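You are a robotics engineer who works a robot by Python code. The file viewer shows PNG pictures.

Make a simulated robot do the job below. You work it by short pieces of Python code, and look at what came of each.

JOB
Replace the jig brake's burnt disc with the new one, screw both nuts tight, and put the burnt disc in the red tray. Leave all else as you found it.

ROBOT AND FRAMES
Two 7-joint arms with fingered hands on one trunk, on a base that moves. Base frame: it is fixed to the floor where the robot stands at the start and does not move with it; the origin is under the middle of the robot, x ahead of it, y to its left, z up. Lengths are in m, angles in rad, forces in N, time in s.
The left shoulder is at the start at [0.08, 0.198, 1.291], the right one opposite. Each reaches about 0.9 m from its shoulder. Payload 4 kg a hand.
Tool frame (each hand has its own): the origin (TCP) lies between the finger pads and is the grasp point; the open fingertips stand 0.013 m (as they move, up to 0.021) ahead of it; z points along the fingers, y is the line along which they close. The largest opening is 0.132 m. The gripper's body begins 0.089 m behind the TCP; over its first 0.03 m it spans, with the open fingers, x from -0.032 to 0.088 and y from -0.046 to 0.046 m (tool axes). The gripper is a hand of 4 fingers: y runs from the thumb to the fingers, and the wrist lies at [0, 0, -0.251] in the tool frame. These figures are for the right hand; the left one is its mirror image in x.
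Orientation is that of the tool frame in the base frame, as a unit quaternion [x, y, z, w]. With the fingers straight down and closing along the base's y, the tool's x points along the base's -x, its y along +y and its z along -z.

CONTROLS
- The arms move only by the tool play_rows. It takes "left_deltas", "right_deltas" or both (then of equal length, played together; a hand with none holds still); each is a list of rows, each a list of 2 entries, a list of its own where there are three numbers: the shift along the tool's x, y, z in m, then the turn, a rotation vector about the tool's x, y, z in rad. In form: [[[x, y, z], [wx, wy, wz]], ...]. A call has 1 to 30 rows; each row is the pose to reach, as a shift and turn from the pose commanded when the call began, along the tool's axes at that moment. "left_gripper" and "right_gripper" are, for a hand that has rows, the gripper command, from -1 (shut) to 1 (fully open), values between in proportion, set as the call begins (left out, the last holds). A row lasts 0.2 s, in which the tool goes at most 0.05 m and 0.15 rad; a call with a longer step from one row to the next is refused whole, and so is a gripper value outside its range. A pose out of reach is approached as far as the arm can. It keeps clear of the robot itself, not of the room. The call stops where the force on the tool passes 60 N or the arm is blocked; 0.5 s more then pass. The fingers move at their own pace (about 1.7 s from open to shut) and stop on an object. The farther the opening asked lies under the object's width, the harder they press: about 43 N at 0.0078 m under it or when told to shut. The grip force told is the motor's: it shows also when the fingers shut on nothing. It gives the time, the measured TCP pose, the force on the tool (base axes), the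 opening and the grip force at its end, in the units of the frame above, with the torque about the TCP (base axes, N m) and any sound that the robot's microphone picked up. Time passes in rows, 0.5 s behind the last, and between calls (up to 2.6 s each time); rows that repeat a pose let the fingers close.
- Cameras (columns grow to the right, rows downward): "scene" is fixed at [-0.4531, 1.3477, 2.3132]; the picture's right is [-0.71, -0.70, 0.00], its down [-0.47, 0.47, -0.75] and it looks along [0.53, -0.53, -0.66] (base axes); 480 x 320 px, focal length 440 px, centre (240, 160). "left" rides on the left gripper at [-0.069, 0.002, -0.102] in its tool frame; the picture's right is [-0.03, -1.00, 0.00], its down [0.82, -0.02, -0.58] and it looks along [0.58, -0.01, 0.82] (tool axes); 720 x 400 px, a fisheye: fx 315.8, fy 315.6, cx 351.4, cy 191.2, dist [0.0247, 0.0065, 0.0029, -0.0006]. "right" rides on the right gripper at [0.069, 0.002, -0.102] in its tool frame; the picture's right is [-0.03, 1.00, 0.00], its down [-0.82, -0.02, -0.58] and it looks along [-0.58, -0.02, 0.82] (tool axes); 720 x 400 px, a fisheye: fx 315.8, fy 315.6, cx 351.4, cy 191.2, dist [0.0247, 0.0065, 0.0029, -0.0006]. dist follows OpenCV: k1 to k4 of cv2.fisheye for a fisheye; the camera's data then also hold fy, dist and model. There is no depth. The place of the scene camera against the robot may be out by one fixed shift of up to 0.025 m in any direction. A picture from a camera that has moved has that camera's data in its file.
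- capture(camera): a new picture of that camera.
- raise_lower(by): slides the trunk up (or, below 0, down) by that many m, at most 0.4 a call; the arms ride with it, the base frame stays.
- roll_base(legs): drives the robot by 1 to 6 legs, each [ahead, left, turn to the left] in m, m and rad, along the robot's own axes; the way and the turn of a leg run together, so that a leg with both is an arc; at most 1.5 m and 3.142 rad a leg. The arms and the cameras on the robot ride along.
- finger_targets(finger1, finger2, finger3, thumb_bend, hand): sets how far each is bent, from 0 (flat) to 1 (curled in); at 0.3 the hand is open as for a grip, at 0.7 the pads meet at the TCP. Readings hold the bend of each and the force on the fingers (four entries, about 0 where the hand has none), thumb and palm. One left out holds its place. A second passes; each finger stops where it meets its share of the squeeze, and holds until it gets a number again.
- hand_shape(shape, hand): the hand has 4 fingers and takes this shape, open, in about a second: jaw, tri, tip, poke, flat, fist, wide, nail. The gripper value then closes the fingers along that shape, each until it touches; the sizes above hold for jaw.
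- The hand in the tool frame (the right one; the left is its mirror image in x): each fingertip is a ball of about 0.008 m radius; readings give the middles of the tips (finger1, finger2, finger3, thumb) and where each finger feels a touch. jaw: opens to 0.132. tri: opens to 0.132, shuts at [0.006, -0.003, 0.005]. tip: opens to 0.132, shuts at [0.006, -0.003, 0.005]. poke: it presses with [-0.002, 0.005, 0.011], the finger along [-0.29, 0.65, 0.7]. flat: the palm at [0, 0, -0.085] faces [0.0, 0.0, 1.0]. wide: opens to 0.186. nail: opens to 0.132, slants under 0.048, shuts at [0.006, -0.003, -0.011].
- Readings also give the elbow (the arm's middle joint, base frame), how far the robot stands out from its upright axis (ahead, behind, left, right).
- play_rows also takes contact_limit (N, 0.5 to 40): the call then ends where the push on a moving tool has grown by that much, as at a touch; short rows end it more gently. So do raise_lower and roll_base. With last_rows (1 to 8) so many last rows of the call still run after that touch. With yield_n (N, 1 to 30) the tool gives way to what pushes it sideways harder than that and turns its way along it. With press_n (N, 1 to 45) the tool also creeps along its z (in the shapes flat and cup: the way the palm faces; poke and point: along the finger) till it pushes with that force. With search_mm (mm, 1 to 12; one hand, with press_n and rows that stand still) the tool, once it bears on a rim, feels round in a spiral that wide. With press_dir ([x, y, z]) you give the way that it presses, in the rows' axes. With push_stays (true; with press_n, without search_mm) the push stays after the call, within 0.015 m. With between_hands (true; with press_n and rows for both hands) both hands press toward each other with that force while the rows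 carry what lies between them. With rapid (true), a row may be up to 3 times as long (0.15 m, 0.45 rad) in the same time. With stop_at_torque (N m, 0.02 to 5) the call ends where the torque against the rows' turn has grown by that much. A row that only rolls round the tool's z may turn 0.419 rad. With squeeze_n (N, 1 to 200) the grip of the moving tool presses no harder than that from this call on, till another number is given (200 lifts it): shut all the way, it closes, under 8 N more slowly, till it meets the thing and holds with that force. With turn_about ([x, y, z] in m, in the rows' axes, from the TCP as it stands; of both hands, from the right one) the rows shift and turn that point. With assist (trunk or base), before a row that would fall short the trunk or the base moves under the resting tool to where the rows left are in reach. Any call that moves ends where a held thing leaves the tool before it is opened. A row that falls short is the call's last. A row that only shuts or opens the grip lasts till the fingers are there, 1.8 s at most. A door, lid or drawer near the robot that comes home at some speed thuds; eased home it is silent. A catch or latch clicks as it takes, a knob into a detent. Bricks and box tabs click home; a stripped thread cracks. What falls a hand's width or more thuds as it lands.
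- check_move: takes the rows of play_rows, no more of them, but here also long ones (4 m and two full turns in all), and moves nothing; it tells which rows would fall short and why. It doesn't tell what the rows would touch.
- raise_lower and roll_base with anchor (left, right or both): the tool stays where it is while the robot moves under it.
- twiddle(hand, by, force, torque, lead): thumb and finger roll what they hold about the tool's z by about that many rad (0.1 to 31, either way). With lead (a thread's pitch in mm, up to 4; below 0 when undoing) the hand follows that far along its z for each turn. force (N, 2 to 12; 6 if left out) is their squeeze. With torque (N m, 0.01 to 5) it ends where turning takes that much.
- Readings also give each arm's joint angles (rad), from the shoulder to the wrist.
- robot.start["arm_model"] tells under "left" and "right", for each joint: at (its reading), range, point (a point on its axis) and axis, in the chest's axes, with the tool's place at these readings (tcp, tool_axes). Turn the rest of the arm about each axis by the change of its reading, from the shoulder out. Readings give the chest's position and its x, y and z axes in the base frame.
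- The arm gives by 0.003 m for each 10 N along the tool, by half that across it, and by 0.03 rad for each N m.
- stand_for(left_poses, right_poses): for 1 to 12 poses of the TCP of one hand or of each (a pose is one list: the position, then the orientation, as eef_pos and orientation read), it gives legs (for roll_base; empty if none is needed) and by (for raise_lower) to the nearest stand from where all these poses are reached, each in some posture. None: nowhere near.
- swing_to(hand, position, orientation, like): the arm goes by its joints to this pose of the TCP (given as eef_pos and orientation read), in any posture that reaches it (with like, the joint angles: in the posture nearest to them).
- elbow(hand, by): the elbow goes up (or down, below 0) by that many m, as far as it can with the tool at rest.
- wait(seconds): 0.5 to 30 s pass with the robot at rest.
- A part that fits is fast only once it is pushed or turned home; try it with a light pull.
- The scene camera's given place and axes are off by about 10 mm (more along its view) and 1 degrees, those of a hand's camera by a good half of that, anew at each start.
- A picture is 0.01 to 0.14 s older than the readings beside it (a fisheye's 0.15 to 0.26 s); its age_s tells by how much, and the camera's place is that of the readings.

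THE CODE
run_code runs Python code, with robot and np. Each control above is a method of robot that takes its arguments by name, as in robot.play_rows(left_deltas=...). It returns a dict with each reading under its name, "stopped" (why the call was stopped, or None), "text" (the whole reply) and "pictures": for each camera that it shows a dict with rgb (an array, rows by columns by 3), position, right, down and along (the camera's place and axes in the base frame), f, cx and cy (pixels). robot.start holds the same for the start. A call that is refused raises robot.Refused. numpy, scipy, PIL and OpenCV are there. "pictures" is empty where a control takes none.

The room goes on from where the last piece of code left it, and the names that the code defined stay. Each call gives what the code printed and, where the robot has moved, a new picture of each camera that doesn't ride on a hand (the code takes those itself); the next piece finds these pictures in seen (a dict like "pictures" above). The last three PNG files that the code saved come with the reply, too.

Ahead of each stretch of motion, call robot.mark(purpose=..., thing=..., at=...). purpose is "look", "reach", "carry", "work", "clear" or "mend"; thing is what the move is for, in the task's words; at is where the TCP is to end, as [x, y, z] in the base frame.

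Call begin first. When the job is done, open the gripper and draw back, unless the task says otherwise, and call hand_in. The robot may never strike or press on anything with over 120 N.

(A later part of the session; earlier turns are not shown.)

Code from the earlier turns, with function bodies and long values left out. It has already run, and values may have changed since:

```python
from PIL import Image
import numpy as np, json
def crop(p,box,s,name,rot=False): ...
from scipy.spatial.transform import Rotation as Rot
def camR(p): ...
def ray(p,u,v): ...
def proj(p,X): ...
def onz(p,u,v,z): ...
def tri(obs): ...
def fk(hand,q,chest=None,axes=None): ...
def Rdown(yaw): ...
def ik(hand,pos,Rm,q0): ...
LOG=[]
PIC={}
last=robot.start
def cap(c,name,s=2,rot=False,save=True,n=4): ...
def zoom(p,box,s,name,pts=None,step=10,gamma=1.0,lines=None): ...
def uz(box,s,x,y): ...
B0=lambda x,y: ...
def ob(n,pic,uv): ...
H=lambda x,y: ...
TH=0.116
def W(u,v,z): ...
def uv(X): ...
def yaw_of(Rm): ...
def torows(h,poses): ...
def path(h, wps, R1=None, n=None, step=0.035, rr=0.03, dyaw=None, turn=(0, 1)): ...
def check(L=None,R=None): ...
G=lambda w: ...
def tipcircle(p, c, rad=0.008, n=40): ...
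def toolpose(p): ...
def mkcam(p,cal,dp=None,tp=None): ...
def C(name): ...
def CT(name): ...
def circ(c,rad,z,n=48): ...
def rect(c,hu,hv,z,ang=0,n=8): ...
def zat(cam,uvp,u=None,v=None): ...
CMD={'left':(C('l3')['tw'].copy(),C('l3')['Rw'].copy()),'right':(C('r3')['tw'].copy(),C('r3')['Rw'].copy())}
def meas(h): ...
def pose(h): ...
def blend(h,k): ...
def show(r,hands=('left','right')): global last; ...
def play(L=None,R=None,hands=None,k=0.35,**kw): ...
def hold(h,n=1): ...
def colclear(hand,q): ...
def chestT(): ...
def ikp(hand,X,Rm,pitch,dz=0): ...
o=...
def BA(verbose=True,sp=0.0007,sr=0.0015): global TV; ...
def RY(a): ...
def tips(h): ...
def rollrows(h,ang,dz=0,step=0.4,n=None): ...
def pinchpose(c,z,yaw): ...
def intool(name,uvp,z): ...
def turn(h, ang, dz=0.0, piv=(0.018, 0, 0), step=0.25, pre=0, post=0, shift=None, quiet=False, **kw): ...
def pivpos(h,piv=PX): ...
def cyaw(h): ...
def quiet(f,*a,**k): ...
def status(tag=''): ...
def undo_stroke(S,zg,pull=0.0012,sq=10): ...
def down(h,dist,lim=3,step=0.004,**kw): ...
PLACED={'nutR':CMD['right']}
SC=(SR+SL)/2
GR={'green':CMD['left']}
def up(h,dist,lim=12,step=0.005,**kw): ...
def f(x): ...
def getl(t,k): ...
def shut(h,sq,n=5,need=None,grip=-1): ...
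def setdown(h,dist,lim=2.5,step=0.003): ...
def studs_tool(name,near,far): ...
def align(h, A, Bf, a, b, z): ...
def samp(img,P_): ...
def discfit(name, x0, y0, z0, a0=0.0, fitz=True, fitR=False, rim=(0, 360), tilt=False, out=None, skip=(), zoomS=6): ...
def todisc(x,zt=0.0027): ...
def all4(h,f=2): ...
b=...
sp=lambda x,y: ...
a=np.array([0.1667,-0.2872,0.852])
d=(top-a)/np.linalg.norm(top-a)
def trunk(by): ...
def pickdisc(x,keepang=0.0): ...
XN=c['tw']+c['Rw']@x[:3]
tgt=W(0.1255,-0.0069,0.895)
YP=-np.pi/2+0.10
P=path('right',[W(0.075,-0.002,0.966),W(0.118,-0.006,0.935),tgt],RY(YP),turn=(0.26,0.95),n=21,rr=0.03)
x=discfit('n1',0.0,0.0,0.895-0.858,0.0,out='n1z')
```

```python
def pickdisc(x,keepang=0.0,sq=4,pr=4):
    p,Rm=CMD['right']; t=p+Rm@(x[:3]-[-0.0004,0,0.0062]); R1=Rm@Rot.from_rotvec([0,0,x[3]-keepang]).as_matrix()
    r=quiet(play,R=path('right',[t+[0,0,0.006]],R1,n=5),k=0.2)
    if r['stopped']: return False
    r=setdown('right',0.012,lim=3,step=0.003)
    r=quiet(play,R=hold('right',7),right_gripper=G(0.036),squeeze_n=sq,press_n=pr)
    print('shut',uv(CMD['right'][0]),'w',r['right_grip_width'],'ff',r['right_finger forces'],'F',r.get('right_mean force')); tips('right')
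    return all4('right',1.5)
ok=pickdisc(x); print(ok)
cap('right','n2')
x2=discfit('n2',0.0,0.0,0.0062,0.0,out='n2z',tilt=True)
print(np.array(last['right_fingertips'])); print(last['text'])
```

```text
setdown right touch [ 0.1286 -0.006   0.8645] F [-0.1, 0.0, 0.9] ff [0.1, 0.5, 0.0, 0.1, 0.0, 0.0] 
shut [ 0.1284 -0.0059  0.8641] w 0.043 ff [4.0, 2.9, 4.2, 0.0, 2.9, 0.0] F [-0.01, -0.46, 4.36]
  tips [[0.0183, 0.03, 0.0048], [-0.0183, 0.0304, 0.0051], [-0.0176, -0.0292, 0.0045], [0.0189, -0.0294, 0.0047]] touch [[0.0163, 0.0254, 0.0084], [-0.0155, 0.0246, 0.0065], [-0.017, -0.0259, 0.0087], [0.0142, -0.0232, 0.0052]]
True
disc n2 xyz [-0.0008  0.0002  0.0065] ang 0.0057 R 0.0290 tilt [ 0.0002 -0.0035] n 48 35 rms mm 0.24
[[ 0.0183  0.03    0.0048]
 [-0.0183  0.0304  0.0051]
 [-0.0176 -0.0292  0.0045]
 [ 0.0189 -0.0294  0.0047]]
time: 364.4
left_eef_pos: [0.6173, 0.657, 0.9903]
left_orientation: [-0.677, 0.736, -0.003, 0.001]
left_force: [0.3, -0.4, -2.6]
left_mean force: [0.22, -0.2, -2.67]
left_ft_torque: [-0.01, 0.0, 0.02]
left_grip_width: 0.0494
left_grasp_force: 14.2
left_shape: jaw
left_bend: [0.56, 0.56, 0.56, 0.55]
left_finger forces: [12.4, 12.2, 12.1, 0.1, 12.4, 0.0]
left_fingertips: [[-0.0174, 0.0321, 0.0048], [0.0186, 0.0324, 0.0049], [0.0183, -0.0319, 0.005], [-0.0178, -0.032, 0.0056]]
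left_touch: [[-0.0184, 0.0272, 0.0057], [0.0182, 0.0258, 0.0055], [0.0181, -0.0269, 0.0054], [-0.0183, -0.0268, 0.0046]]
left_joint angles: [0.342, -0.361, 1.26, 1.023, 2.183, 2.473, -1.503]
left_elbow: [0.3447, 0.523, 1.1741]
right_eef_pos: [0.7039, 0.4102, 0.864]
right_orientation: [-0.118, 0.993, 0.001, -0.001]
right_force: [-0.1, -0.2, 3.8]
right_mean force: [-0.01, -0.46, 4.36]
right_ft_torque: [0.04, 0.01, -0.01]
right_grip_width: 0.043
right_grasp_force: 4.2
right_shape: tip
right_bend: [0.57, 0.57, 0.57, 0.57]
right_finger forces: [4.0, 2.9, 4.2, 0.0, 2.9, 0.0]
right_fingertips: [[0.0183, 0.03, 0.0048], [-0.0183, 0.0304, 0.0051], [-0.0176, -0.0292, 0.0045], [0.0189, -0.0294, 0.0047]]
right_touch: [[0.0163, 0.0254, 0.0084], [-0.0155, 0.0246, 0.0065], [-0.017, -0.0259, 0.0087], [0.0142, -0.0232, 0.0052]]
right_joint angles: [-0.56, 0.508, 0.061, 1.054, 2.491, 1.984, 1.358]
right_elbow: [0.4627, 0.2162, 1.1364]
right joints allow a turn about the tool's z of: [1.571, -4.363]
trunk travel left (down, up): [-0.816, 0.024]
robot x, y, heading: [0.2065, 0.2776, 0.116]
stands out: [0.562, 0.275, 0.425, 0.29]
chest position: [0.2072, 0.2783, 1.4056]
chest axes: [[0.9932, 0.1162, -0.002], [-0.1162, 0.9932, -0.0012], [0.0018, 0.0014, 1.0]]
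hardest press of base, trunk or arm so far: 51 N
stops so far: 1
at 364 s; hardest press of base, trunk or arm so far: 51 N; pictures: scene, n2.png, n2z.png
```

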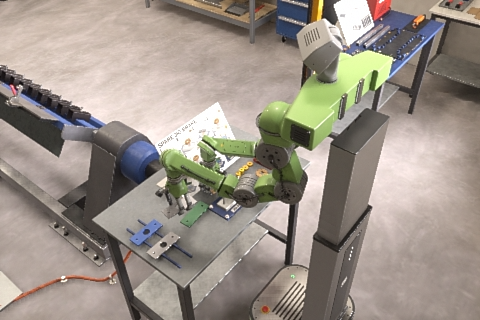

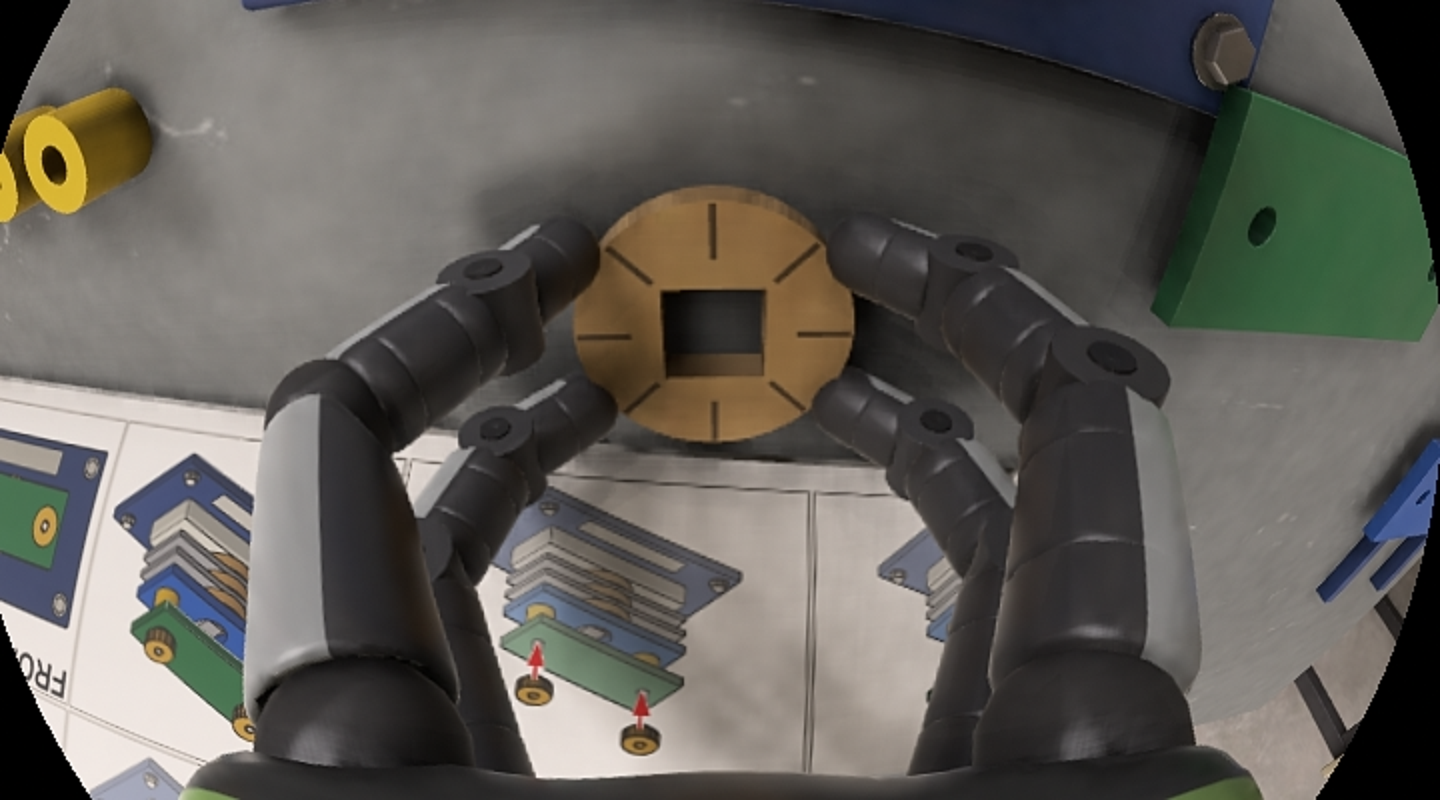

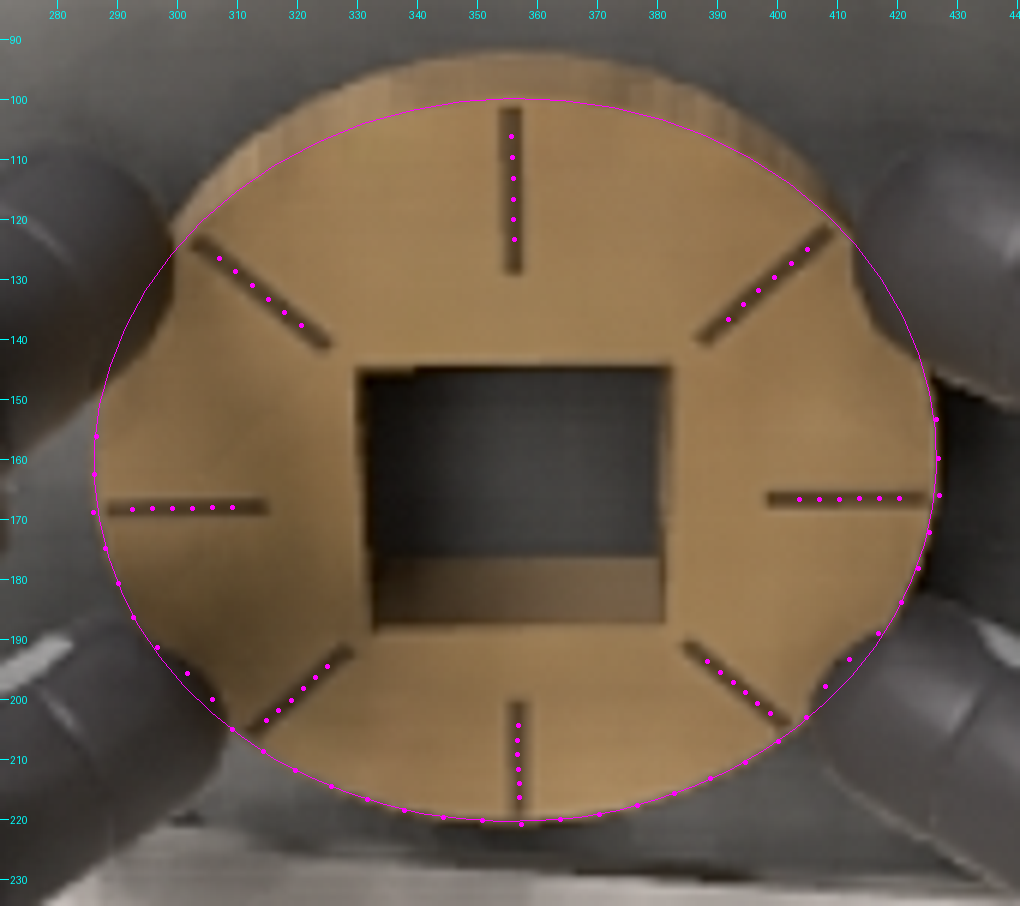

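```python
def disc_to_hub(x,wps,zseat,n=14,turnf=(0.12,0.72),zh=0.9435,rapid=True):
    yaw=x[3]; R1=RY(yaw); off=R1@np.array([0.6*x[0],x[1],0]); t=W(*SC,zh)-off
    P=path('right',wps+[t+[0,0,0.008],t],R1,n=n,turn=turnf,rr=[0.03]*len(wps)+[0.005])
    P=P+[P[-1]]
    robot.mark(purpose='carry',thing=THING,at=(t-[0,0,zh-zseat]).tolist())
    rows=torows('right',P); d=zh-zseat+0.004; m=int(np.ceil(d/0.005))
    rows2=[[[0,0,d*k/m],[0,0,0]] for k in range(1,m+1)]
    r=robot.play_rows(right_deltas=rows,**({'rapid':True} if rapid else {})); CMD['right']=P[-1]
    print('t',r['time'],r['stopped'],uv(r['right_eef_pos']),'w',r['right_grip_width'],r['right_finger forces'],r['right_force'])
    if r['stopped'] or min(r['right_finger forces'][i] for i in (0,1,2,4))<1.0:
        show(r,['right']); return r
    r=robot.play_rows(right_deltas=rows2,contact_limit=2.5); CMD['right']=(t-[0,0,d],R1)
    show(r,['right'])
    if r['stopped']: blend('right',1.0)
    return r
THING='new disc'
r=disc_to_hub(x2,[W(0.124,-0.0055,0.925),W(0.07,-0.003,0.953)],0.8942)
cap('right','n3')
```

```text
t 366.5 stopped in row 9 (right hand): the held thing left the tool; the commanded pose is now the measured one [ 0.0864 -0.0046  0.9427] w 0.0306 [0.1, 0.1, 0.1, 0.0, 0.0, 0.1] [0.3, 0.7, 0.9]
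t 366.5 stopped stopped in row 9 (right hand): the held thing left the tool; the commanded pose is now the measured one chest z 1.4067
right uvz [ 0.0862 -0.0045  0.9421] (cmd [ 0.0028 -0.0022  0.9435] ) yaw -0.473 tilt [0.002 0.   ] F [0.3, 0.7, 0.9] T [0.03, 0.02, 0.01] w 0.0306 gf 4.3 ff [0.1, 0.1, 0.1, 0.0, 0.0, 0.1] q [-0.613, 0.25, 0.4, 1.25, 2.213, 2.426, 0.159]
  >> hardest press of base, trunk or arm so far: 51 N | stops so far: 1 | stopped in row 9 (right hand): the held thing left the tool; the commanded pose is now the measured one
at 366 s; hardest press of base, trunk or arm so far: 51 N; pictures: scene, n3.png
```

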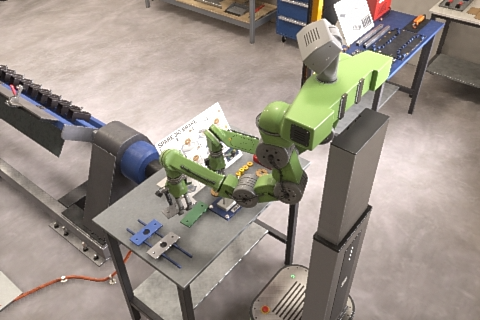

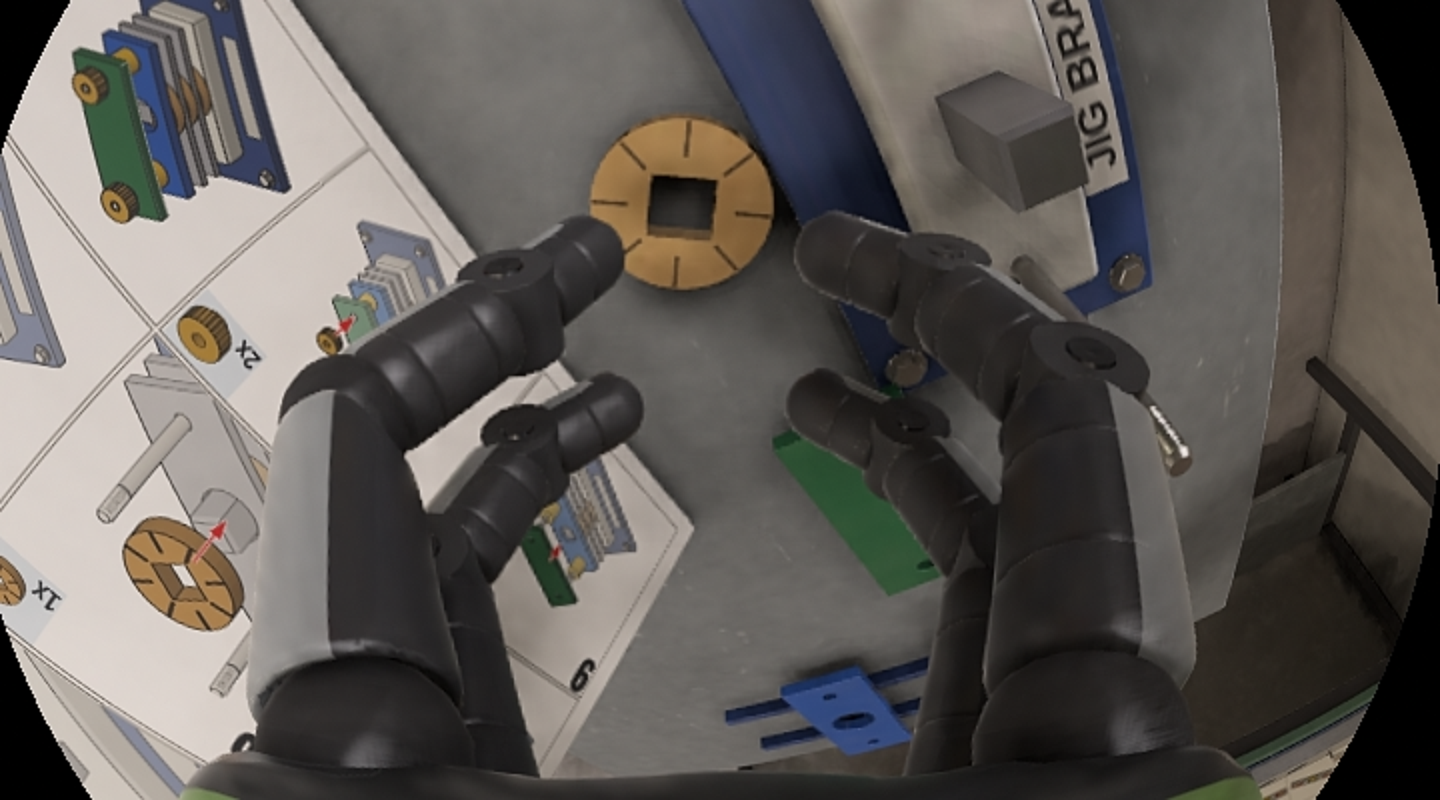

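```python
blend('right',1.0)
import re
def fld(t,k):
    m=re.search(r'^'+re.escape(k)+r': (.*)$',t,re.M); return m.group(1) if m else None
n=0
for t in LOG:
    for h in ('left','right'):
        if fld(t,h+'_shape')=='nail':
            print(fld(t,'time'),h,fld(t,h+'_grip_width'),fld(t,h+'_bend'),fld(t,h+'_fingertips'),fld(t,h+'_eef_pos')); n+=1
print('nail entries',n,len(LOG))
for t in LOG[-42:]:
    print(fld(t,'time'),uv(np.array(eval(fld(t,'right_eef_pos')))),'w',fld(t,'right_grip_width'),'ff',fld(t,'right_finger forces'),'F',fld(t,'right_mean force') or fld(t,'right_force'),'tz',[a[2] for a in eval(fld(t,'right_fingertips'))], 'touch z',[a[2] if a else None for a in (eval(fld(t,'right_touch')) if fld(t,'right_touch') else [])])
# thickness from the hole's far wall
a=intool('n2',(356,187.6),0.0065); o,d=ray(CT('n2'),356,176.6); b=o+d*(a[0]-o[0])/d[0]; print(a,b,b[2]-a[2])
```

```text
nail entries 0 116
259.6 [ 0.0053 -0.2351  0.8641] w 0.0419 ff [9.0, 8.4, 8.7, 0.0, 9.5, 0.1] F [0.0, 0.7, 0.3] tz [0.0054, 0.0051, 0.0052, 0.005] touch z [0.0049, 0.0053, 0.0048, 0.005]
Traceback (most recent call last):
  File "code92", line 12, in <module>
    print(fld(t,'time'),uv(np.array(eval(fld(t,'right_eef_pos')))),'w',fld(t,'right_grip_width'),'ff',fld(t,'right_finger forces'),'F',fld(t,'right_mean force') or fld(t,'right_force'),'tz',[a[2] for a in eval(fld(t,'right_fingertips'))], 'touch z',[a[2] if a else None for a in (eval(fld(t,'right_touch')) if fld(t,'right_touch') else [])])
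                                                                                                                                                                                                                                                                                        ~~~~^^^^^^^^^^^^^^^^^^^^^^
  File "<string>", line 1
    [[0.0172, 0.0423, 0.0137], [-0.0192, 0.0409, 0.0138], -, -]
                                                           ^
SyntaxError: invalid syntax
at 366 s; hardest press of base, trunk or arm so far: 51 N; pictures: none, as the robot has not moved
```

```python
for t in LOG[-42:]:
    tt=fld(t,'right_touch'); tt=[a[2] if a else None for a in eval(tt.replace('-,','None,').replace('-]','None]'))] if tt else None
    print(fld(t,'time'),uv(np.array(eval(fld(t,'right_eef_pos')))),'w',fld(t,'right_grip_width'),'ff',fld(t,'right_finger forces'),'F',fld(t,'right_mean force') or fld(t,'right_force'),'tz',[a[2] for a in eval(fld(t,'right_fingertips'))], 'touch z',tt)
a=intool('n2',(356,187.6),0.0065); o,d=ray(CT('n2'),356,176.6); b=o+d*(a[0]-o[0])/d[0]; print(a,b,b[2]-a[2])
zoom('n2',(270,90,330,150),14,'z1',gamma=0.55); zoom('n2',(270,170,330,230),14,'z2',gamma=0.55)
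```

```text
259.6 [ 0.0053 -0.2351  0.8641] w 0.0419 ff [9.0, 8.4, 8.7, 0.0, 9.5, 0.1] F [0.0, 0.7, 0.3] tz [0.0054, 0.0051, 0.0052, 0.005] touch z [0.0049, 0.0053, 0.0048, 0.005]
261.5 [ 0.0045 -0.2342  0.8644] w 0.0655 ff [0.6, 0.7, 0.1, 0.0, 0.0, 0.0] F [-0.08, 0.0, 1.27] tz [0.0046, 0.0056, 0.0044, 0.0049] touch z [0.0137, 0.0138, None, None]
265.2 [ 0.0348 -0.2009  1.001 ] w 0.0639 ff [0.0, 0.0, 0.0, 0.0, 0.1, 0.1] F [0.6, -0.3, 0.3] tz [0.0055, 0.0056, 0.0044, 0.0049] touch z None
266.6 [ 0.0349 -0.2009  1.0009] w 0.0639 ff [0.0, 0.0, 0.1, 0.1, 0.0, 0.1] F [0.7, 0.6, -0.4] tz [0.0055, 0.0056, 0.0044, 0.0049] touch z None
268.4 [ 0.0349 -0.2008  1.0009] w 0.0639 ff [0.0, 0.0, 0.0, 0.0, 0.0, 0.0] F [0.15, 0.0, -0.04] tz [0.0055, 0.0056, 0.0044, 0.0049] touch z None
272.3 [ 0.0349 -0.2008  1.0009] w 0.0639 ff [0.1, 0.0, 0.0, 0.0, 0.0, 0.1] F [0.3, 0.6, 0.1] tz [0.0055, 0.0056, 0.0044, 0.0049] touch z None
277.3 [ 0.0342 -0.2     0.9998] w 0.0639 ff [0.0, 0.0, 0.0, 0.0, 0.0, 0.0] F [0.0, 0.1, -0.4] tz [0.0055, 0.0056, 0.0044, 0.0049] touch z None
278.8 [ 0.0345 -0.1999  0.9996] w 0.0639 ff [0.0, 0.0, 0.1, 0.0, 0.0, 0.0] F [0.9, 0.9, -0.8] tz [0.0055, 0.0056, 0.0044, 0.0049] touch z None
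281.1 [ 0.0341 -0.2001  0.9998] w 0.0639 ff [0.0, 0.0, 0.0, 0.1, 0.0, 0.0] F [0.0, 0.15, -0.07] tz [0.0055, 0.0056, 0.0044, 0.0049] touch z None
284.5 [ 0.0017 -0.0005  0.9407] w 0.0639 ff [0.1, 0.1, 0.0, 0.0, 0.0, 0.0] F [0.9, -0.5, 0.2] tz [0.0055, 0.0056, 0.0044, 0.0049] touch z None
286.0 [ 0.0026 -0.001   0.9044] w 0.0639 ff [0.1, 0.0, 0.0, 0.0, 0.0, 0.0] F [-0.4, 0.0, 0.8] tz [0.0055, 0.0056, 0.0044, 0.0049] touch z None
287.6 [ 0.0023 -0.0015  0.9058] w 0.043 ff [8.6, 8.1, 8.8, 0.1, 7.8, 0.1] F [0.1, -0.05, 2.02] tz [0.0052, 0.0049, 0.0039, 0.0054] touch z [0.0044, 0.006, 0.0061, 0.0045]
289.4 [ 0.0017 -0.0018  0.9392] w 0.043 ff [8.6, 8.2, 8.6, 0.0, 8.9, 0.1] F [-0.5, 0.3, 0.3] tz [0.0052, 0.0049, 0.0039, 0.0047] touch z [0.0045, 0.0054, 0.0038, 0.005]
293.3 [ 0.0047 -0.1609  0.8711] w 0.0431 ff [8.9, 8.3, 8.9, 0.1, 8.8, 0.0] F [0.1, -0.4, -0.6] tz [0.0052, 0.0049, 0.0039, 0.0047] touch z [0.0049, 0.0055, 0.0045, 0.0047]
294.6 [ 0.0056 -0.1622  0.8643] w 0.0431 ff [9.1, 8.8, 9.1, 0.1, 9.2, 0.0] F [0.7, 0.3, 0.1] tz [0.0052, 0.0049, 0.0039, 0.0047] touch z [0.005, 0.0048, 0.0039, 0.0048]
296.7 [ 0.0037 -0.1624  0.8708] w 0.0636 ff [0.1, 0.0, 0.1, 0.1, 0.0, 0.0] F [-0.4, -0.6, 0.2] tz [0.0052, 0.0047, 0.0049, 0.0047] touch z None
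300.5 [ 0.0342 -0.199   0.9998] w 0.0636 ff [0.1, 0.1, 0.1, 0.1, 0.0, 0.0] F [-0.1, 0.1, 0.3] tz [0.0052, 0.0047, 0.0049, 0.0047] touch z None
302.2 [ 0.0342 -0.199   0.9998] w 0.0636 ff [0.0, 0.0, 0.1, 0.0, 0.0, 0.0] F [0.0, 1.3, 0.3] tz [0.0052, 0.0047, 0.0049, 0.0047] touch z None
304.0 [ 0.0342 -0.1989  0.9997] w 0.0636 ff [0.1, 0.0, 0.0, 0.0, 0.0, 0.0] F [0.07, -0.06, 0.04] tz [0.0052, 0.0047, 0.0049, 0.0047] touch z None
308.5 [ 0.0342 -0.1989  0.9997] w 0.0636 ff [0.0, 0.0, 0.0, 0.2, 0.0, 0.0] F [0.1, -0.5, -0.1] tz [0.0052, 0.0047, 0.0049, 0.0047] touch z None
312.6 [ 0.0342 -0.1986  0.9996] w 0.0636 ff [0.0, 0.0, 0.1, 0.1, 0.1, 0.0] F [-0.6, -0.1, 0.0] tz [0.0052, 0.0047, 0.0049, 0.0047] touch z None
316.0 [ 0.0015 -0.0017  0.9401] w 0.0636 ff [0.1, 0.1, 0.0, 0.1, 0.0, 0.1] F [1.0, -0.3, 0.8] tz [0.0052, 0.0047, 0.0049, 0.0047] touch z None
317.5 [ 0.0021 -0.0013  0.9048] w 0.0636 ff [0.0, 0.0, 0.1, 0.0, 0.0, 0.0] F [0.2, 0.7, -0.5] tz [0.0052, 0.0047, 0.0049, 0.0047] touch z None
318.5 [ 0.0028 -0.0014  0.8909] w 0.0636 ff [0.0, 0.0, 0.0, 0.0, 0.0, 0.0] F [-0.2, -0.1, 0.1] tz [0.0052, 0.0047, 0.0049, 0.0047] touch z None
320.1 [ 0.0019 -0.0011  0.8926] w 0.0434 ff [8.6, 10.1, 9.1, 0.0, 8.6, 0.0] F [-0.48, -0.11, 2.56] tz [0.0049, 0.0051, 0.0051, 0.0051] touch z [0.0065, 0.0066, 0.0069, 0.0048]
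322.4 [ 0.003  -0.0017  0.9396] w 0.0433 ff [8.4, 8.4, 8.5, 0.0, 8.7, 0.0] F [0.3, 0.0, 0.3] tz [0.0055, 0.0051, 0.0053, 0.0051] touch z [0.0047, 0.0046, 0.0052, 0.0047]
327.9 [ 0.0421 -0.3573  0.9044] w 0.0427 ff [8.6, 8.8, 8.8, 0.1, 8.9, 0.1] F [0.6, -0.2, -0.9] tz [0.0055, 0.0052, 0.0053, 0.0051] touch z [0.0043, 0.0051, 0.0044, 0.0052]
330.5 [ 0.0418 -0.3563  0.8685] w 0.0418 ff [9.4, 9.1, 9.9, 0.0, 8.2, 0.0] F [-1.4, 0.1, 0.7] tz [0.0055, 0.0052, 0.0053, 0.0051] touch z [0.0061, 0.0058, 0.0064, 0.005]
333.0 [ 0.0399 -0.3563  0.8981] w 0.0547 ff [0.1, 0.1, 0.0, 0.0, 0.0, 0.0] F [0.8, -0.6, 0.2] tz [0.005, 0.0049, 0.0051, 0.0058] touch z None
337.9 [ 0.2925 -0.3668  0.9659] w 0.0635 ff [0.0, 0.1, 0.0, 0.0, 0.0, 0.1] F [0.1, -0.2, 0.4] tz [0.0056, 0.0052, 0.0048, 0.0048] touch z None
339.3 [ 0.2934 -0.368   0.8959] w 0.0635 ff [0.0, 0.1, 0.0, 0.1, 0.0, 0.0] F [-0.8, 0.0, 0.3] tz [0.0056, 0.0052, 0.0048, 0.0048] touch z None
340.7 [ 0.2923 -0.3598  0.8706] w 0.0635 ff [0.0, 0.1, 0.0, 0.0, 0.0, 0.0] F [-0.2, -0.2, 0.7] tz [0.0056, 0.0052, 0.0048, 0.0048] touch z None
342.1 [ 0.2922 -0.3607  0.8646] w 0.0642 ff [0.7, 0.0, 0.2, 0.0, 0.1, 0.0] F [0.6, -0.3, 1.3] tz [0.0056, 0.0052, 0.005, 0.0048] touch z [0.0155, None, 0.0133, None]
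344.7 [ 0.2931 -0.3604  0.864 ] w 0.0429 ff [6.2, 7.4, 7.1, 0.1, 5.4, 0.0] F [-0.62, 0.54, 3.15] tz [0.0054, 0.0048, 0.0048, 0.0049] touch z [0.0047, 0.0069, 0.0068, 0.0057]
346.0 [ 0.2925 -0.3644  0.8881] w 0.0428 ff [6.1, 5.7, 6.2, 0.1, 5.3, 0.0] F [1.3, -0.1, -0.6] tz [0.0054, 0.0048, 0.0048, 0.0049] touch z [0.0051, 0.0058, 0.0046, 0.0052]
347.4 [ 0.2913 -0.3645  0.9576] w 0.0428 ff [6.1, 5.8, 6.3, 0.0, 5.4, 0.0] F [0.5, -0.3, 0.3] tz [0.0054, 0.0048, 0.0048, 0.0049] touch z [0.005, 0.0047, 0.0043, 0.0049]
353.6 [ 0.0026 -0.0004  0.9625] w 0.0352 ff [0.0, 0.1, 0.0, 0.1, 0.0, 0.1] F [0.6, -0.6, 0.5] tz [0.0047, 0.0054, 0.0044, 0.0055] touch z None
359.5 [ 0.1264 -0.0064  0.8962] w 0.0636 ff [0.0, 0.1, 0.0, 0.0, 0.1, 0.1] F [0.5, 0.4, -0.2] tz [0.0047, 0.0052, 0.0044, 0.0045] touch z None
360.7 [ 0.1285 -0.0051  0.869 ] w 0.0636 ff [0.1, 0.1, 0.1, 0.0, 0.0, 0.1] F [-0.5, -0.6, -0.4] tz [0.0047, 0.0052, 0.0044, 0.0045] touch z None
361.9 [ 0.128  -0.0052  0.8644] w 0.0639 ff [0.1, 0.5, 0.0, 0.1, 0.0, 0.0] F [-0.1, 0.0, 0.9] tz [0.0047, 0.0052, 0.0044, 0.0045] touch z [None, 0.0142, None, None]
364.4 [ 0.1277 -0.0051  0.864 ] w 0.043 ff [4.0, 2.9, 4.2, 0.0, 2.9, 0.0] F [-0.01, -0.46, 4.36] tz [0.0048, 0.0051, 0.0045, 0.0047] touch z [0.0084, 0.0065, 0.0087, 0.0052]
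366.5 [ 0.0864 -0.0046  0.9427] w 0.0306 ff [0.1, 0.1, 0.1, 0.0, 0.0, 0.1] F [0.3, 0.7, 0.9] tz [0.0045, 0.0031, 0.0038, 0.004] touch z None
[-0.011  -0.0002  0.0065] [-0.011  -0.0001  0.015 ] 0.008503600455690805
at 366 s; hardest press of base, trunk or arm so far: 51 N; pictures: z1.png, z2.png
```

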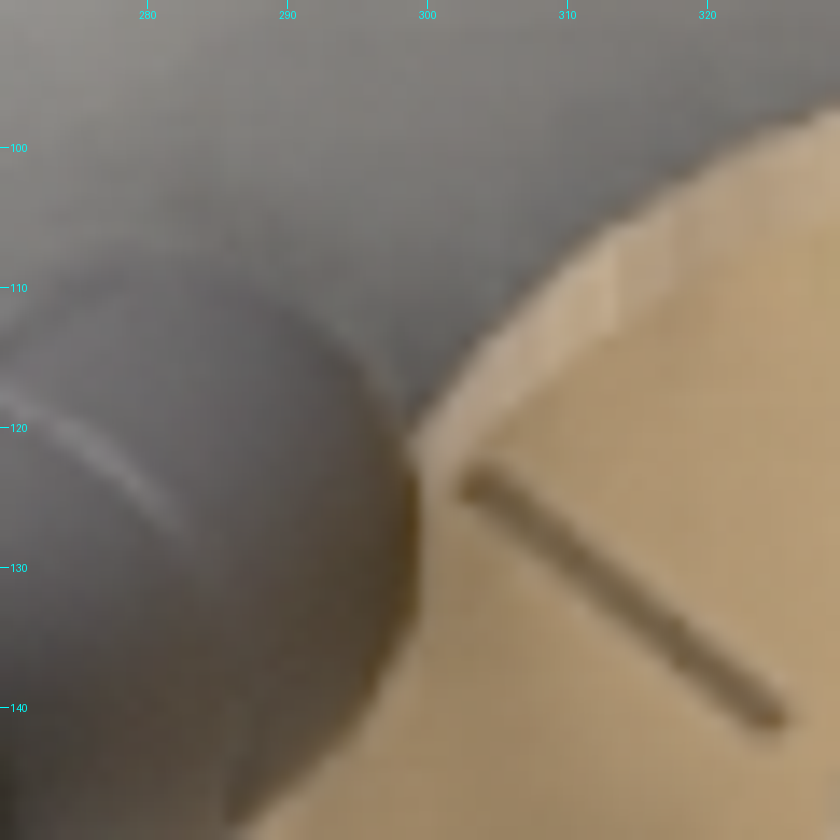

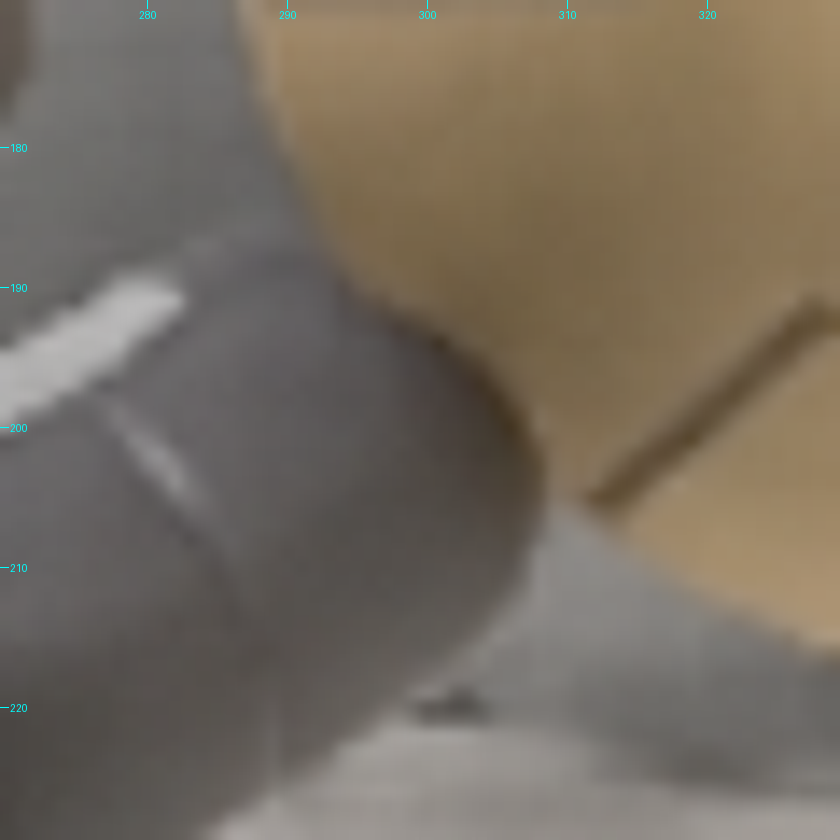

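```python
ks=list(PIC.keys())[-26:]
for k in ks:
    p=PIC[k]
    if p['cam']=='right':
        print(k,uv(p['tcp']),p.get('time'),np.round(p['tips'][:,1],4))
for t in LOG:
    if 'left the tool' in t or 'heard' in t:
        print(fld(t,'time'),[l for l in t.split('\n') if 'left the tool' in l or 'heard' in l])
```

```text
r57 [ 0.0056 -0.1622  0.8643] None [ 0.0289  0.0284 -0.0281 -0.0282]
r58 [ 0.0037 -0.1624  0.8708] None [ 0.0398  0.0396 -0.04   -0.0398]
r60 [ 0.0342 -0.1989  0.9997] None [ 0.0398  0.0396 -0.04   -0.0398]
r62 [ 0.0015 -0.0017  0.9401] None [ 0.0398  0.0396 -0.04   -0.0398]
r63 [ 0.0019 -0.0011  0.8926] None [ 0.0289  0.0289 -0.0295 -0.0286]
r64 [ 0.0421 -0.3573  0.9044] None [ 0.0273  0.0281 -0.028  -0.0286]
r65 [ 0.0418 -0.3563  0.8685] None [ 0.0273  0.0281 -0.028  -0.0286]
r66 [ 0.0399 -0.3563  0.8981] None [ 0.0364  0.0361 -0.0357 -0.0345]
r67 [ 0.2925 -0.3668  0.9659] None [ 0.0396  0.0389 -0.0391 -0.04  ]
r68 [ 0.2934 -0.368   0.8959] None [ 0.0396  0.0389 -0.0391 -0.04  ]
r69 [ 0.2931 -0.3604  0.864 ] None [ 0.0295  0.0287 -0.0288 -0.0284]
r70 [ 0.2925 -0.3644  0.8881] None [ 0.0295  0.0287 -0.0288 -0.0284]
r71 [ 0.2913 -0.3645  0.9576] None [ 0.0295  0.0287 -0.0288 -0.0284]
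r72 [ 0.0026 -0.0004  0.9625] None [ 0.0261  0.0254 -0.0251 -0.0261]
n1 [ 0.1264 -0.0064  0.8962] None [ 0.04    0.0395 -0.0395 -0.0402]
n2 [ 0.1277 -0.0051  0.864 ] None [ 0.03    0.0304 -0.0292 -0.0294]
n3 [ 0.0864 -0.0046  0.9427] None [ 0.02    0.0206 -0.0205 -0.0208]
192.6 ['heard: thud', 'stopped in row 11 (left hand): the held thing left the tool; the commanded pose is now the measured one']
353.6 ['stopped in row 27 (right hand): the held thing left the tool; the commanded pose is now the measured one']
366.5 ['stopped in row 9 (right hand): the held thing left the tool; the commanded pose is now the measured one']
at 366 s; hardest press of base, trunk or arm so far: 51 N; pictures: none, as the robot has not moved
```

```python
for k in ['r69','r70','r71']:
    try: discfit(k,0,0,0.0065,0.0,tilt=True)
    except Exception as e: print(k,e)
for k in ['r53','r54','r55','r56','r57']:
    if k in PIC and PIC[k]['cam']=='right':
        print(uv(PIC[k]['tcp']))
        try: discfit(k,0,0,0.003,0.0,tilt=True)
        except Exception as e: print(k,e)
print([k for k in PIC][-50:])
def pair(a,b,box,s,name,g=0.7):
    ims=[]
    for k in (a if isinstance(a,list) else [a,b]):
        im=Image.fromarray((255*(np.clip(PIC[k]['rgb'],0,255)/255.)**g).astype(np.uint8)).crop(box); ims.append(im.resize((im.width*s,im.height*s),Image.BICUBIC))
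    o=Image.new('RGB',(sum(i.width for i in ims),ims[0].height)); x_=0
    for i in ims: o.paste(i,(x_,0)); x_+=i.width
    o.save(name+'.png')
pair(['r69','r71'],None,(260,80,450,240),4,'z1')
pair(['r63','r64'],None,(260,80,450,240),4,'z2')
```

```text
disc r69 xyz [-0.0008  0.0001  0.0063] ang 0.0728 R 0.0290 tilt [ 0.0035 -0.0013] n 48 33 rms mm 0.21
disc r70 xyz [-0.0009  0.0001  0.0065] ang 0.0731 R 0.0290 tilt [0.0013 0.0001] n 48 33 rms mm 0.21
disc r71 xyz [-0.001   0.0001  0.0068] ang 0.0735 R 0.0290 tilt [0.0023 0.0016] n 48 33 rms mm 0.21
[ 0.0342 -0.2     0.9998]
r53 matmul: Input operand 1 has a mismatch in its core dimension 0, with gufunc signature (n?,k),(k,m?)->(n?,m?) (size 3 is different from 0)
[ 0.0017 -0.0005  0.9407]
r55 matmul: Input operand 1 has a mismatch in its core dimension 0, with gufunc signature (n?,k),(k,m?)->(n?,m?) (size 3 is different from 0)
[ 0.0023 -0.0015  0.9058]
disc r56 xyz [-0.0006 -0.0001  0.003 ] ang 0.0033 R 0.0290 tilt [0.0009 0.0017] n 38 34 rms mm 0.25
[ 0.0056 -0.1622  0.8643]
disc r57 xyz [-0.0006  0.0001  0.0029] ang 0.0027 R 0.0290 tilt [ 0.0033 -0.0001] n 48 33 rms mm 0.23
['l39', 'r39', 'l40', 'l41', 'r41', 'l42', 'l43', 'r44', 'l44', 'r45', 'r46', 'r47', 'r48', 'r49', 'l50', 'r50', 'l51', 'r51', 'l52', 'l53', 'r53', 'l54', 'r55', 'r56', 'r57', 'r58', 'l59', 'l60', 'r60', 'l61', 'r62', 'l62', 'r63', 'r64', 'r65', 'r66', 'r67', 's67', 'r68', 's68', 'r69', 'r70', 'r71', 'r72', 'l72', 's72', 's0', 'n1', 'n2', 'n3']
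at 366 s; hardest press of base, trunk or arm so far: 51 N; pictures: z1.png, z2.png
```

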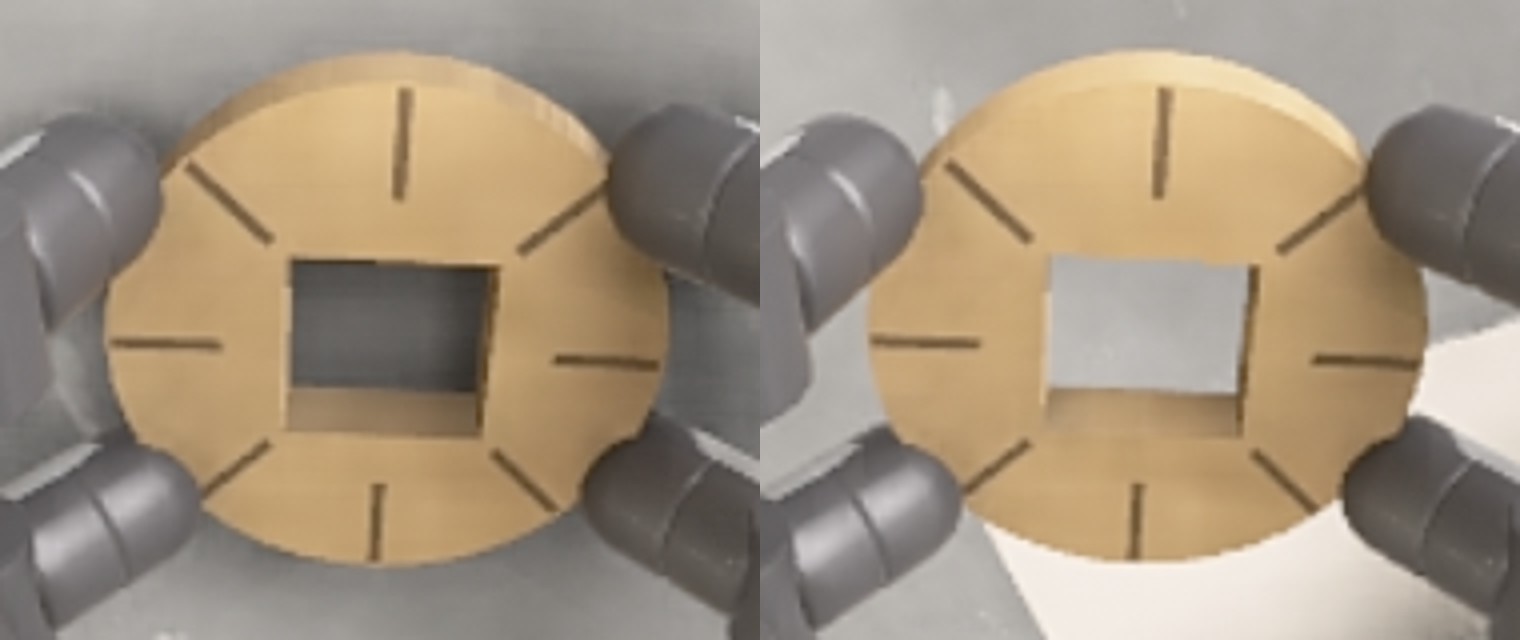

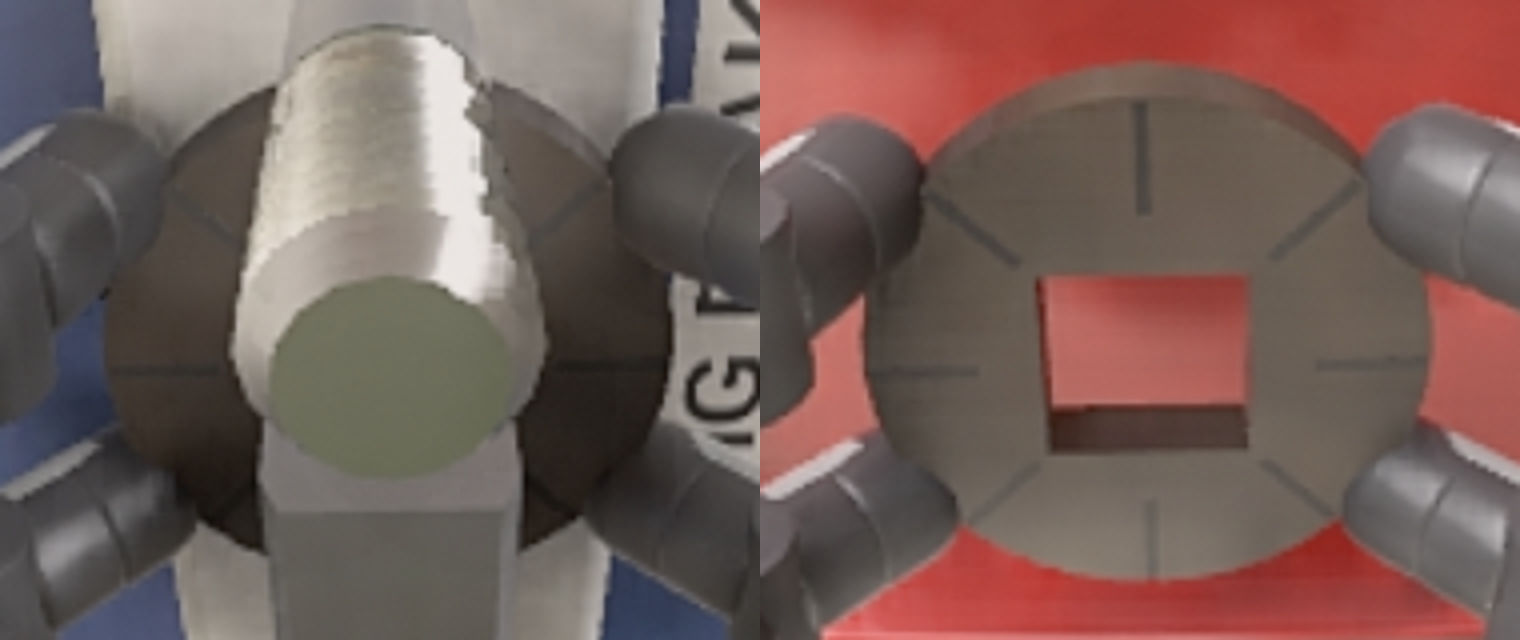

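```python
c=intool('n3',H(681,203),0.9421-0.858); print(c)
x=discfit('n3',c[0],c[1],c[2],0.08,out='z1')
p,Rm=meas('right'); XN=p+Rm@x[:3]; print(uv(XN),'square yaw',cyaw('right')-x[3])
for px in [(685,0),(740,115),(790,225),(850,330),(880,385)]:
    print(px,uv(onz(C('n3'),*H(*px),0.857)))
print(robot.start.keys())
print(robot.start['text'][:3000])
```

```text
[-0.0001 -0.009   0.0841]
disc n3 xyz [-0.0025 -0.009   0.086 ] ang 0.1210 R 0.0290 tilt [0. 0.] n 46 28 rms mm 0.10
[ 0.0955 -0.0064  0.8562] square yaw -0.5937952989826433
(685, 0) [ 0.0632 -0.0622  0.857 ]
(740, 115) [ 0.0655 -0.0246  0.857 ]
(790, 225) [0.0675 0.0146 0.857 ]
(850, 330) [0.0648 0.0608 0.857 ]
(880, 385) [0.0631 0.0893 0.857 ]
dict_keys(['stopped', 'text', 'time', 'left_eef_pos', 'left_orientation', 'left_force', 'left_ft_torque', 'left_grip_width', 'left_grasp_force', 'left_shape', 'left_bend', 'left_finger forces', 'left_fingertips', 'left_joint angles', 'left_elbow', 'right_eef_pos', 'right_orientation', 'right_force', 'right_ft_torque', 'right_grip_width', 'right_grasp_force', 'right_shape', 'right_bend', 'right_finger forces', 'right_fingertips', 'right_joint angles', 'right_elbow', 'trunk travel left (down, up)', 'robot x, y, heading', 'stands out', 'chest position', 'chest axes', 'pictures', 'arm_model'])
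time: 0.0
left_eef_pos: [0.4217, 0.4752, 0.9809]
left_orientation: [-0.001, 1.0, -0.001, -0.001]
left_force: [0.0, 0.1, -0.5]
left_ft_torque: [0.03, -0.01, 0.05]
left_grip_width: 0.1319
left_grasp_force: 0.0
left_shape: jaw
left_bend: [0.3, 0.3, 0.3, 0.3]
left_finger forces: [0.0, 0.1, 0.0, 0.1, 0.0, 0.0]
left_fingertips: [[-0.0177, 0.0743, 0.0047], [0.0178, 0.0737, 0.0055], [0.0179, -0.0739, 0.0049], [-0.0187, -0.0747, 0.0046]]
left_joint angles: [0.682, -0.119, 1.464, 0.714, 1.847, 2.861, 2.735]
left_elbow: [0.1971, 0.2939, 1.1194]
right_eef_pos: [0.4512, 0.0794, 0.981]
right_orientation: [0.0, 1.0, -0.001, -0.002]
right_force: [0.1, -0.3, 0.5]
right_ft_torque: [0.02, -0.03, -0.02]
right_grip_width: 0.1319
right_grasp_force: 0.0
right_shape: jaw
right_bend: [0.3, 0.3, 0.3, 0.3]
right_finger forces: [0.1, 0.0, 0.0, 0.0, 0.1, 0.0]
right_fingertips: [[0.0183, 0.0739, 0.0047], [-0.0177, 0.0737, 0.005], [-0.0182, -0.0737, 0.0041], [0.0173, -0.0741, 0.0056]]
right_joint angles: [-0.642, 0.024, 1.328, 0.71, 1.845, 2.861, 0.916]
right_elbow: [0.2196, -0.0925, 1.1205]
trunk travel left (down, up): [-0.7, 0.14]
robot x, y, heading: [0.0019, 0.0028, -0.0]
stands out: [0.517, 0.275, 0.559, 0.291]
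chest position: [0.0027, 0.0017, 1.2905]
chest axes: [[1.0, 0.0, -0.002], [0.0, 1.0, -0.0015], [0.002, 0.0015, 1.0]]
at 366 s; hardest press of base, trunk or arm so far: 51 N; pictures: z1.png
```

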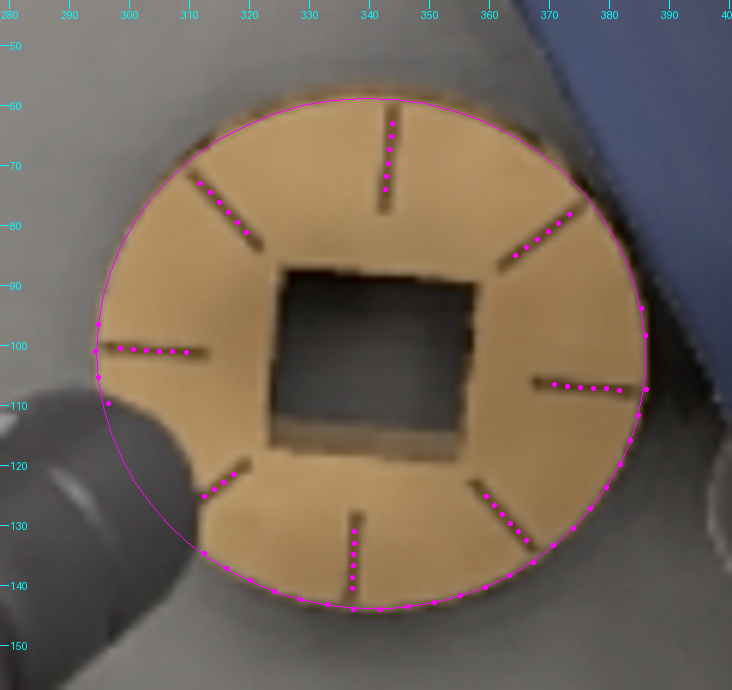

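```python
robot.mark(purpose='mend',thing='new disc',at=W(0.0955,-0.0064,0.864).tolist())
P=path('right',[W(0.096,-0.0064,0.915)],RY(1.52),n=9); P=P+[P[-1]]
check(R=P[-1:])
r=play(R=P,rapid=True)
if not r['stopped']:
    r=robot.hand_shape(shape='nail',hand='right'); show(r,['right']); print(r['right_fingertips'],r['right_bend'])
    cap('right','n4')
```

```text
every row is in reach
right fingertips at the last pose, as now bent (base frame): [[0.69, 0.387, 0.912], [0.655, 0.384, 0.912], [0.652, 0.424, 0.912], [0.689, 0.428, 0.912]]
t 368.7 stopped None chest z 1.407
right uvz [ 0.0961 -0.0062  0.9165] (cmd [ 0.096  -0.0064  0.915 ] ) yaw 1.516 tilt [ 0.001 -0.002] F [1.3, -0.3, 0.1] T [0.02, 0.01, 0.02] w 0.0361 gf 0.0 ff [0.0, 0.0, 0.1, 0.1, 0.0, 0.0] q [-0.599, 0.199, 0.552, 1.021, 2.356, 2.211, -1.7]
  >> hardest press of base, trunk or arm so far: 51 N | stops so far: 1
t 369.6 stopped None chest z 1.407
right uvz [ 0.0957 -0.0058  0.917 ] (cmd [ 0.096  -0.0063  0.9155] ) yaw 1.515 tilt [0.007 0.003] F [1.0, 0.3, -0.4] T [-0.04, 0.04, -0.04] w 0.1226 gf 0.0 ff [0.0, 0.1, 0.1, 0.0, 0.0, 0.1] q [-0.599, 0.19, 0.553, 1.031, 2.36, 2.206, -1.698]
  >> hardest press of base, trunk or arm so far: 51 N | stops so far: 1
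[[0.0185, 0.0699, 0.0072], [-0.0183, 0.0718, 0.0059], [-0.0188, -0.0719, 0.0059], [0.0191, -0.073, 0.0059]] [0.32, 0.31, 0.31, 0.33]
at 370 s; hardest press of base, trunk or arm so far: 51 N; pictures: scene, n4.png
```

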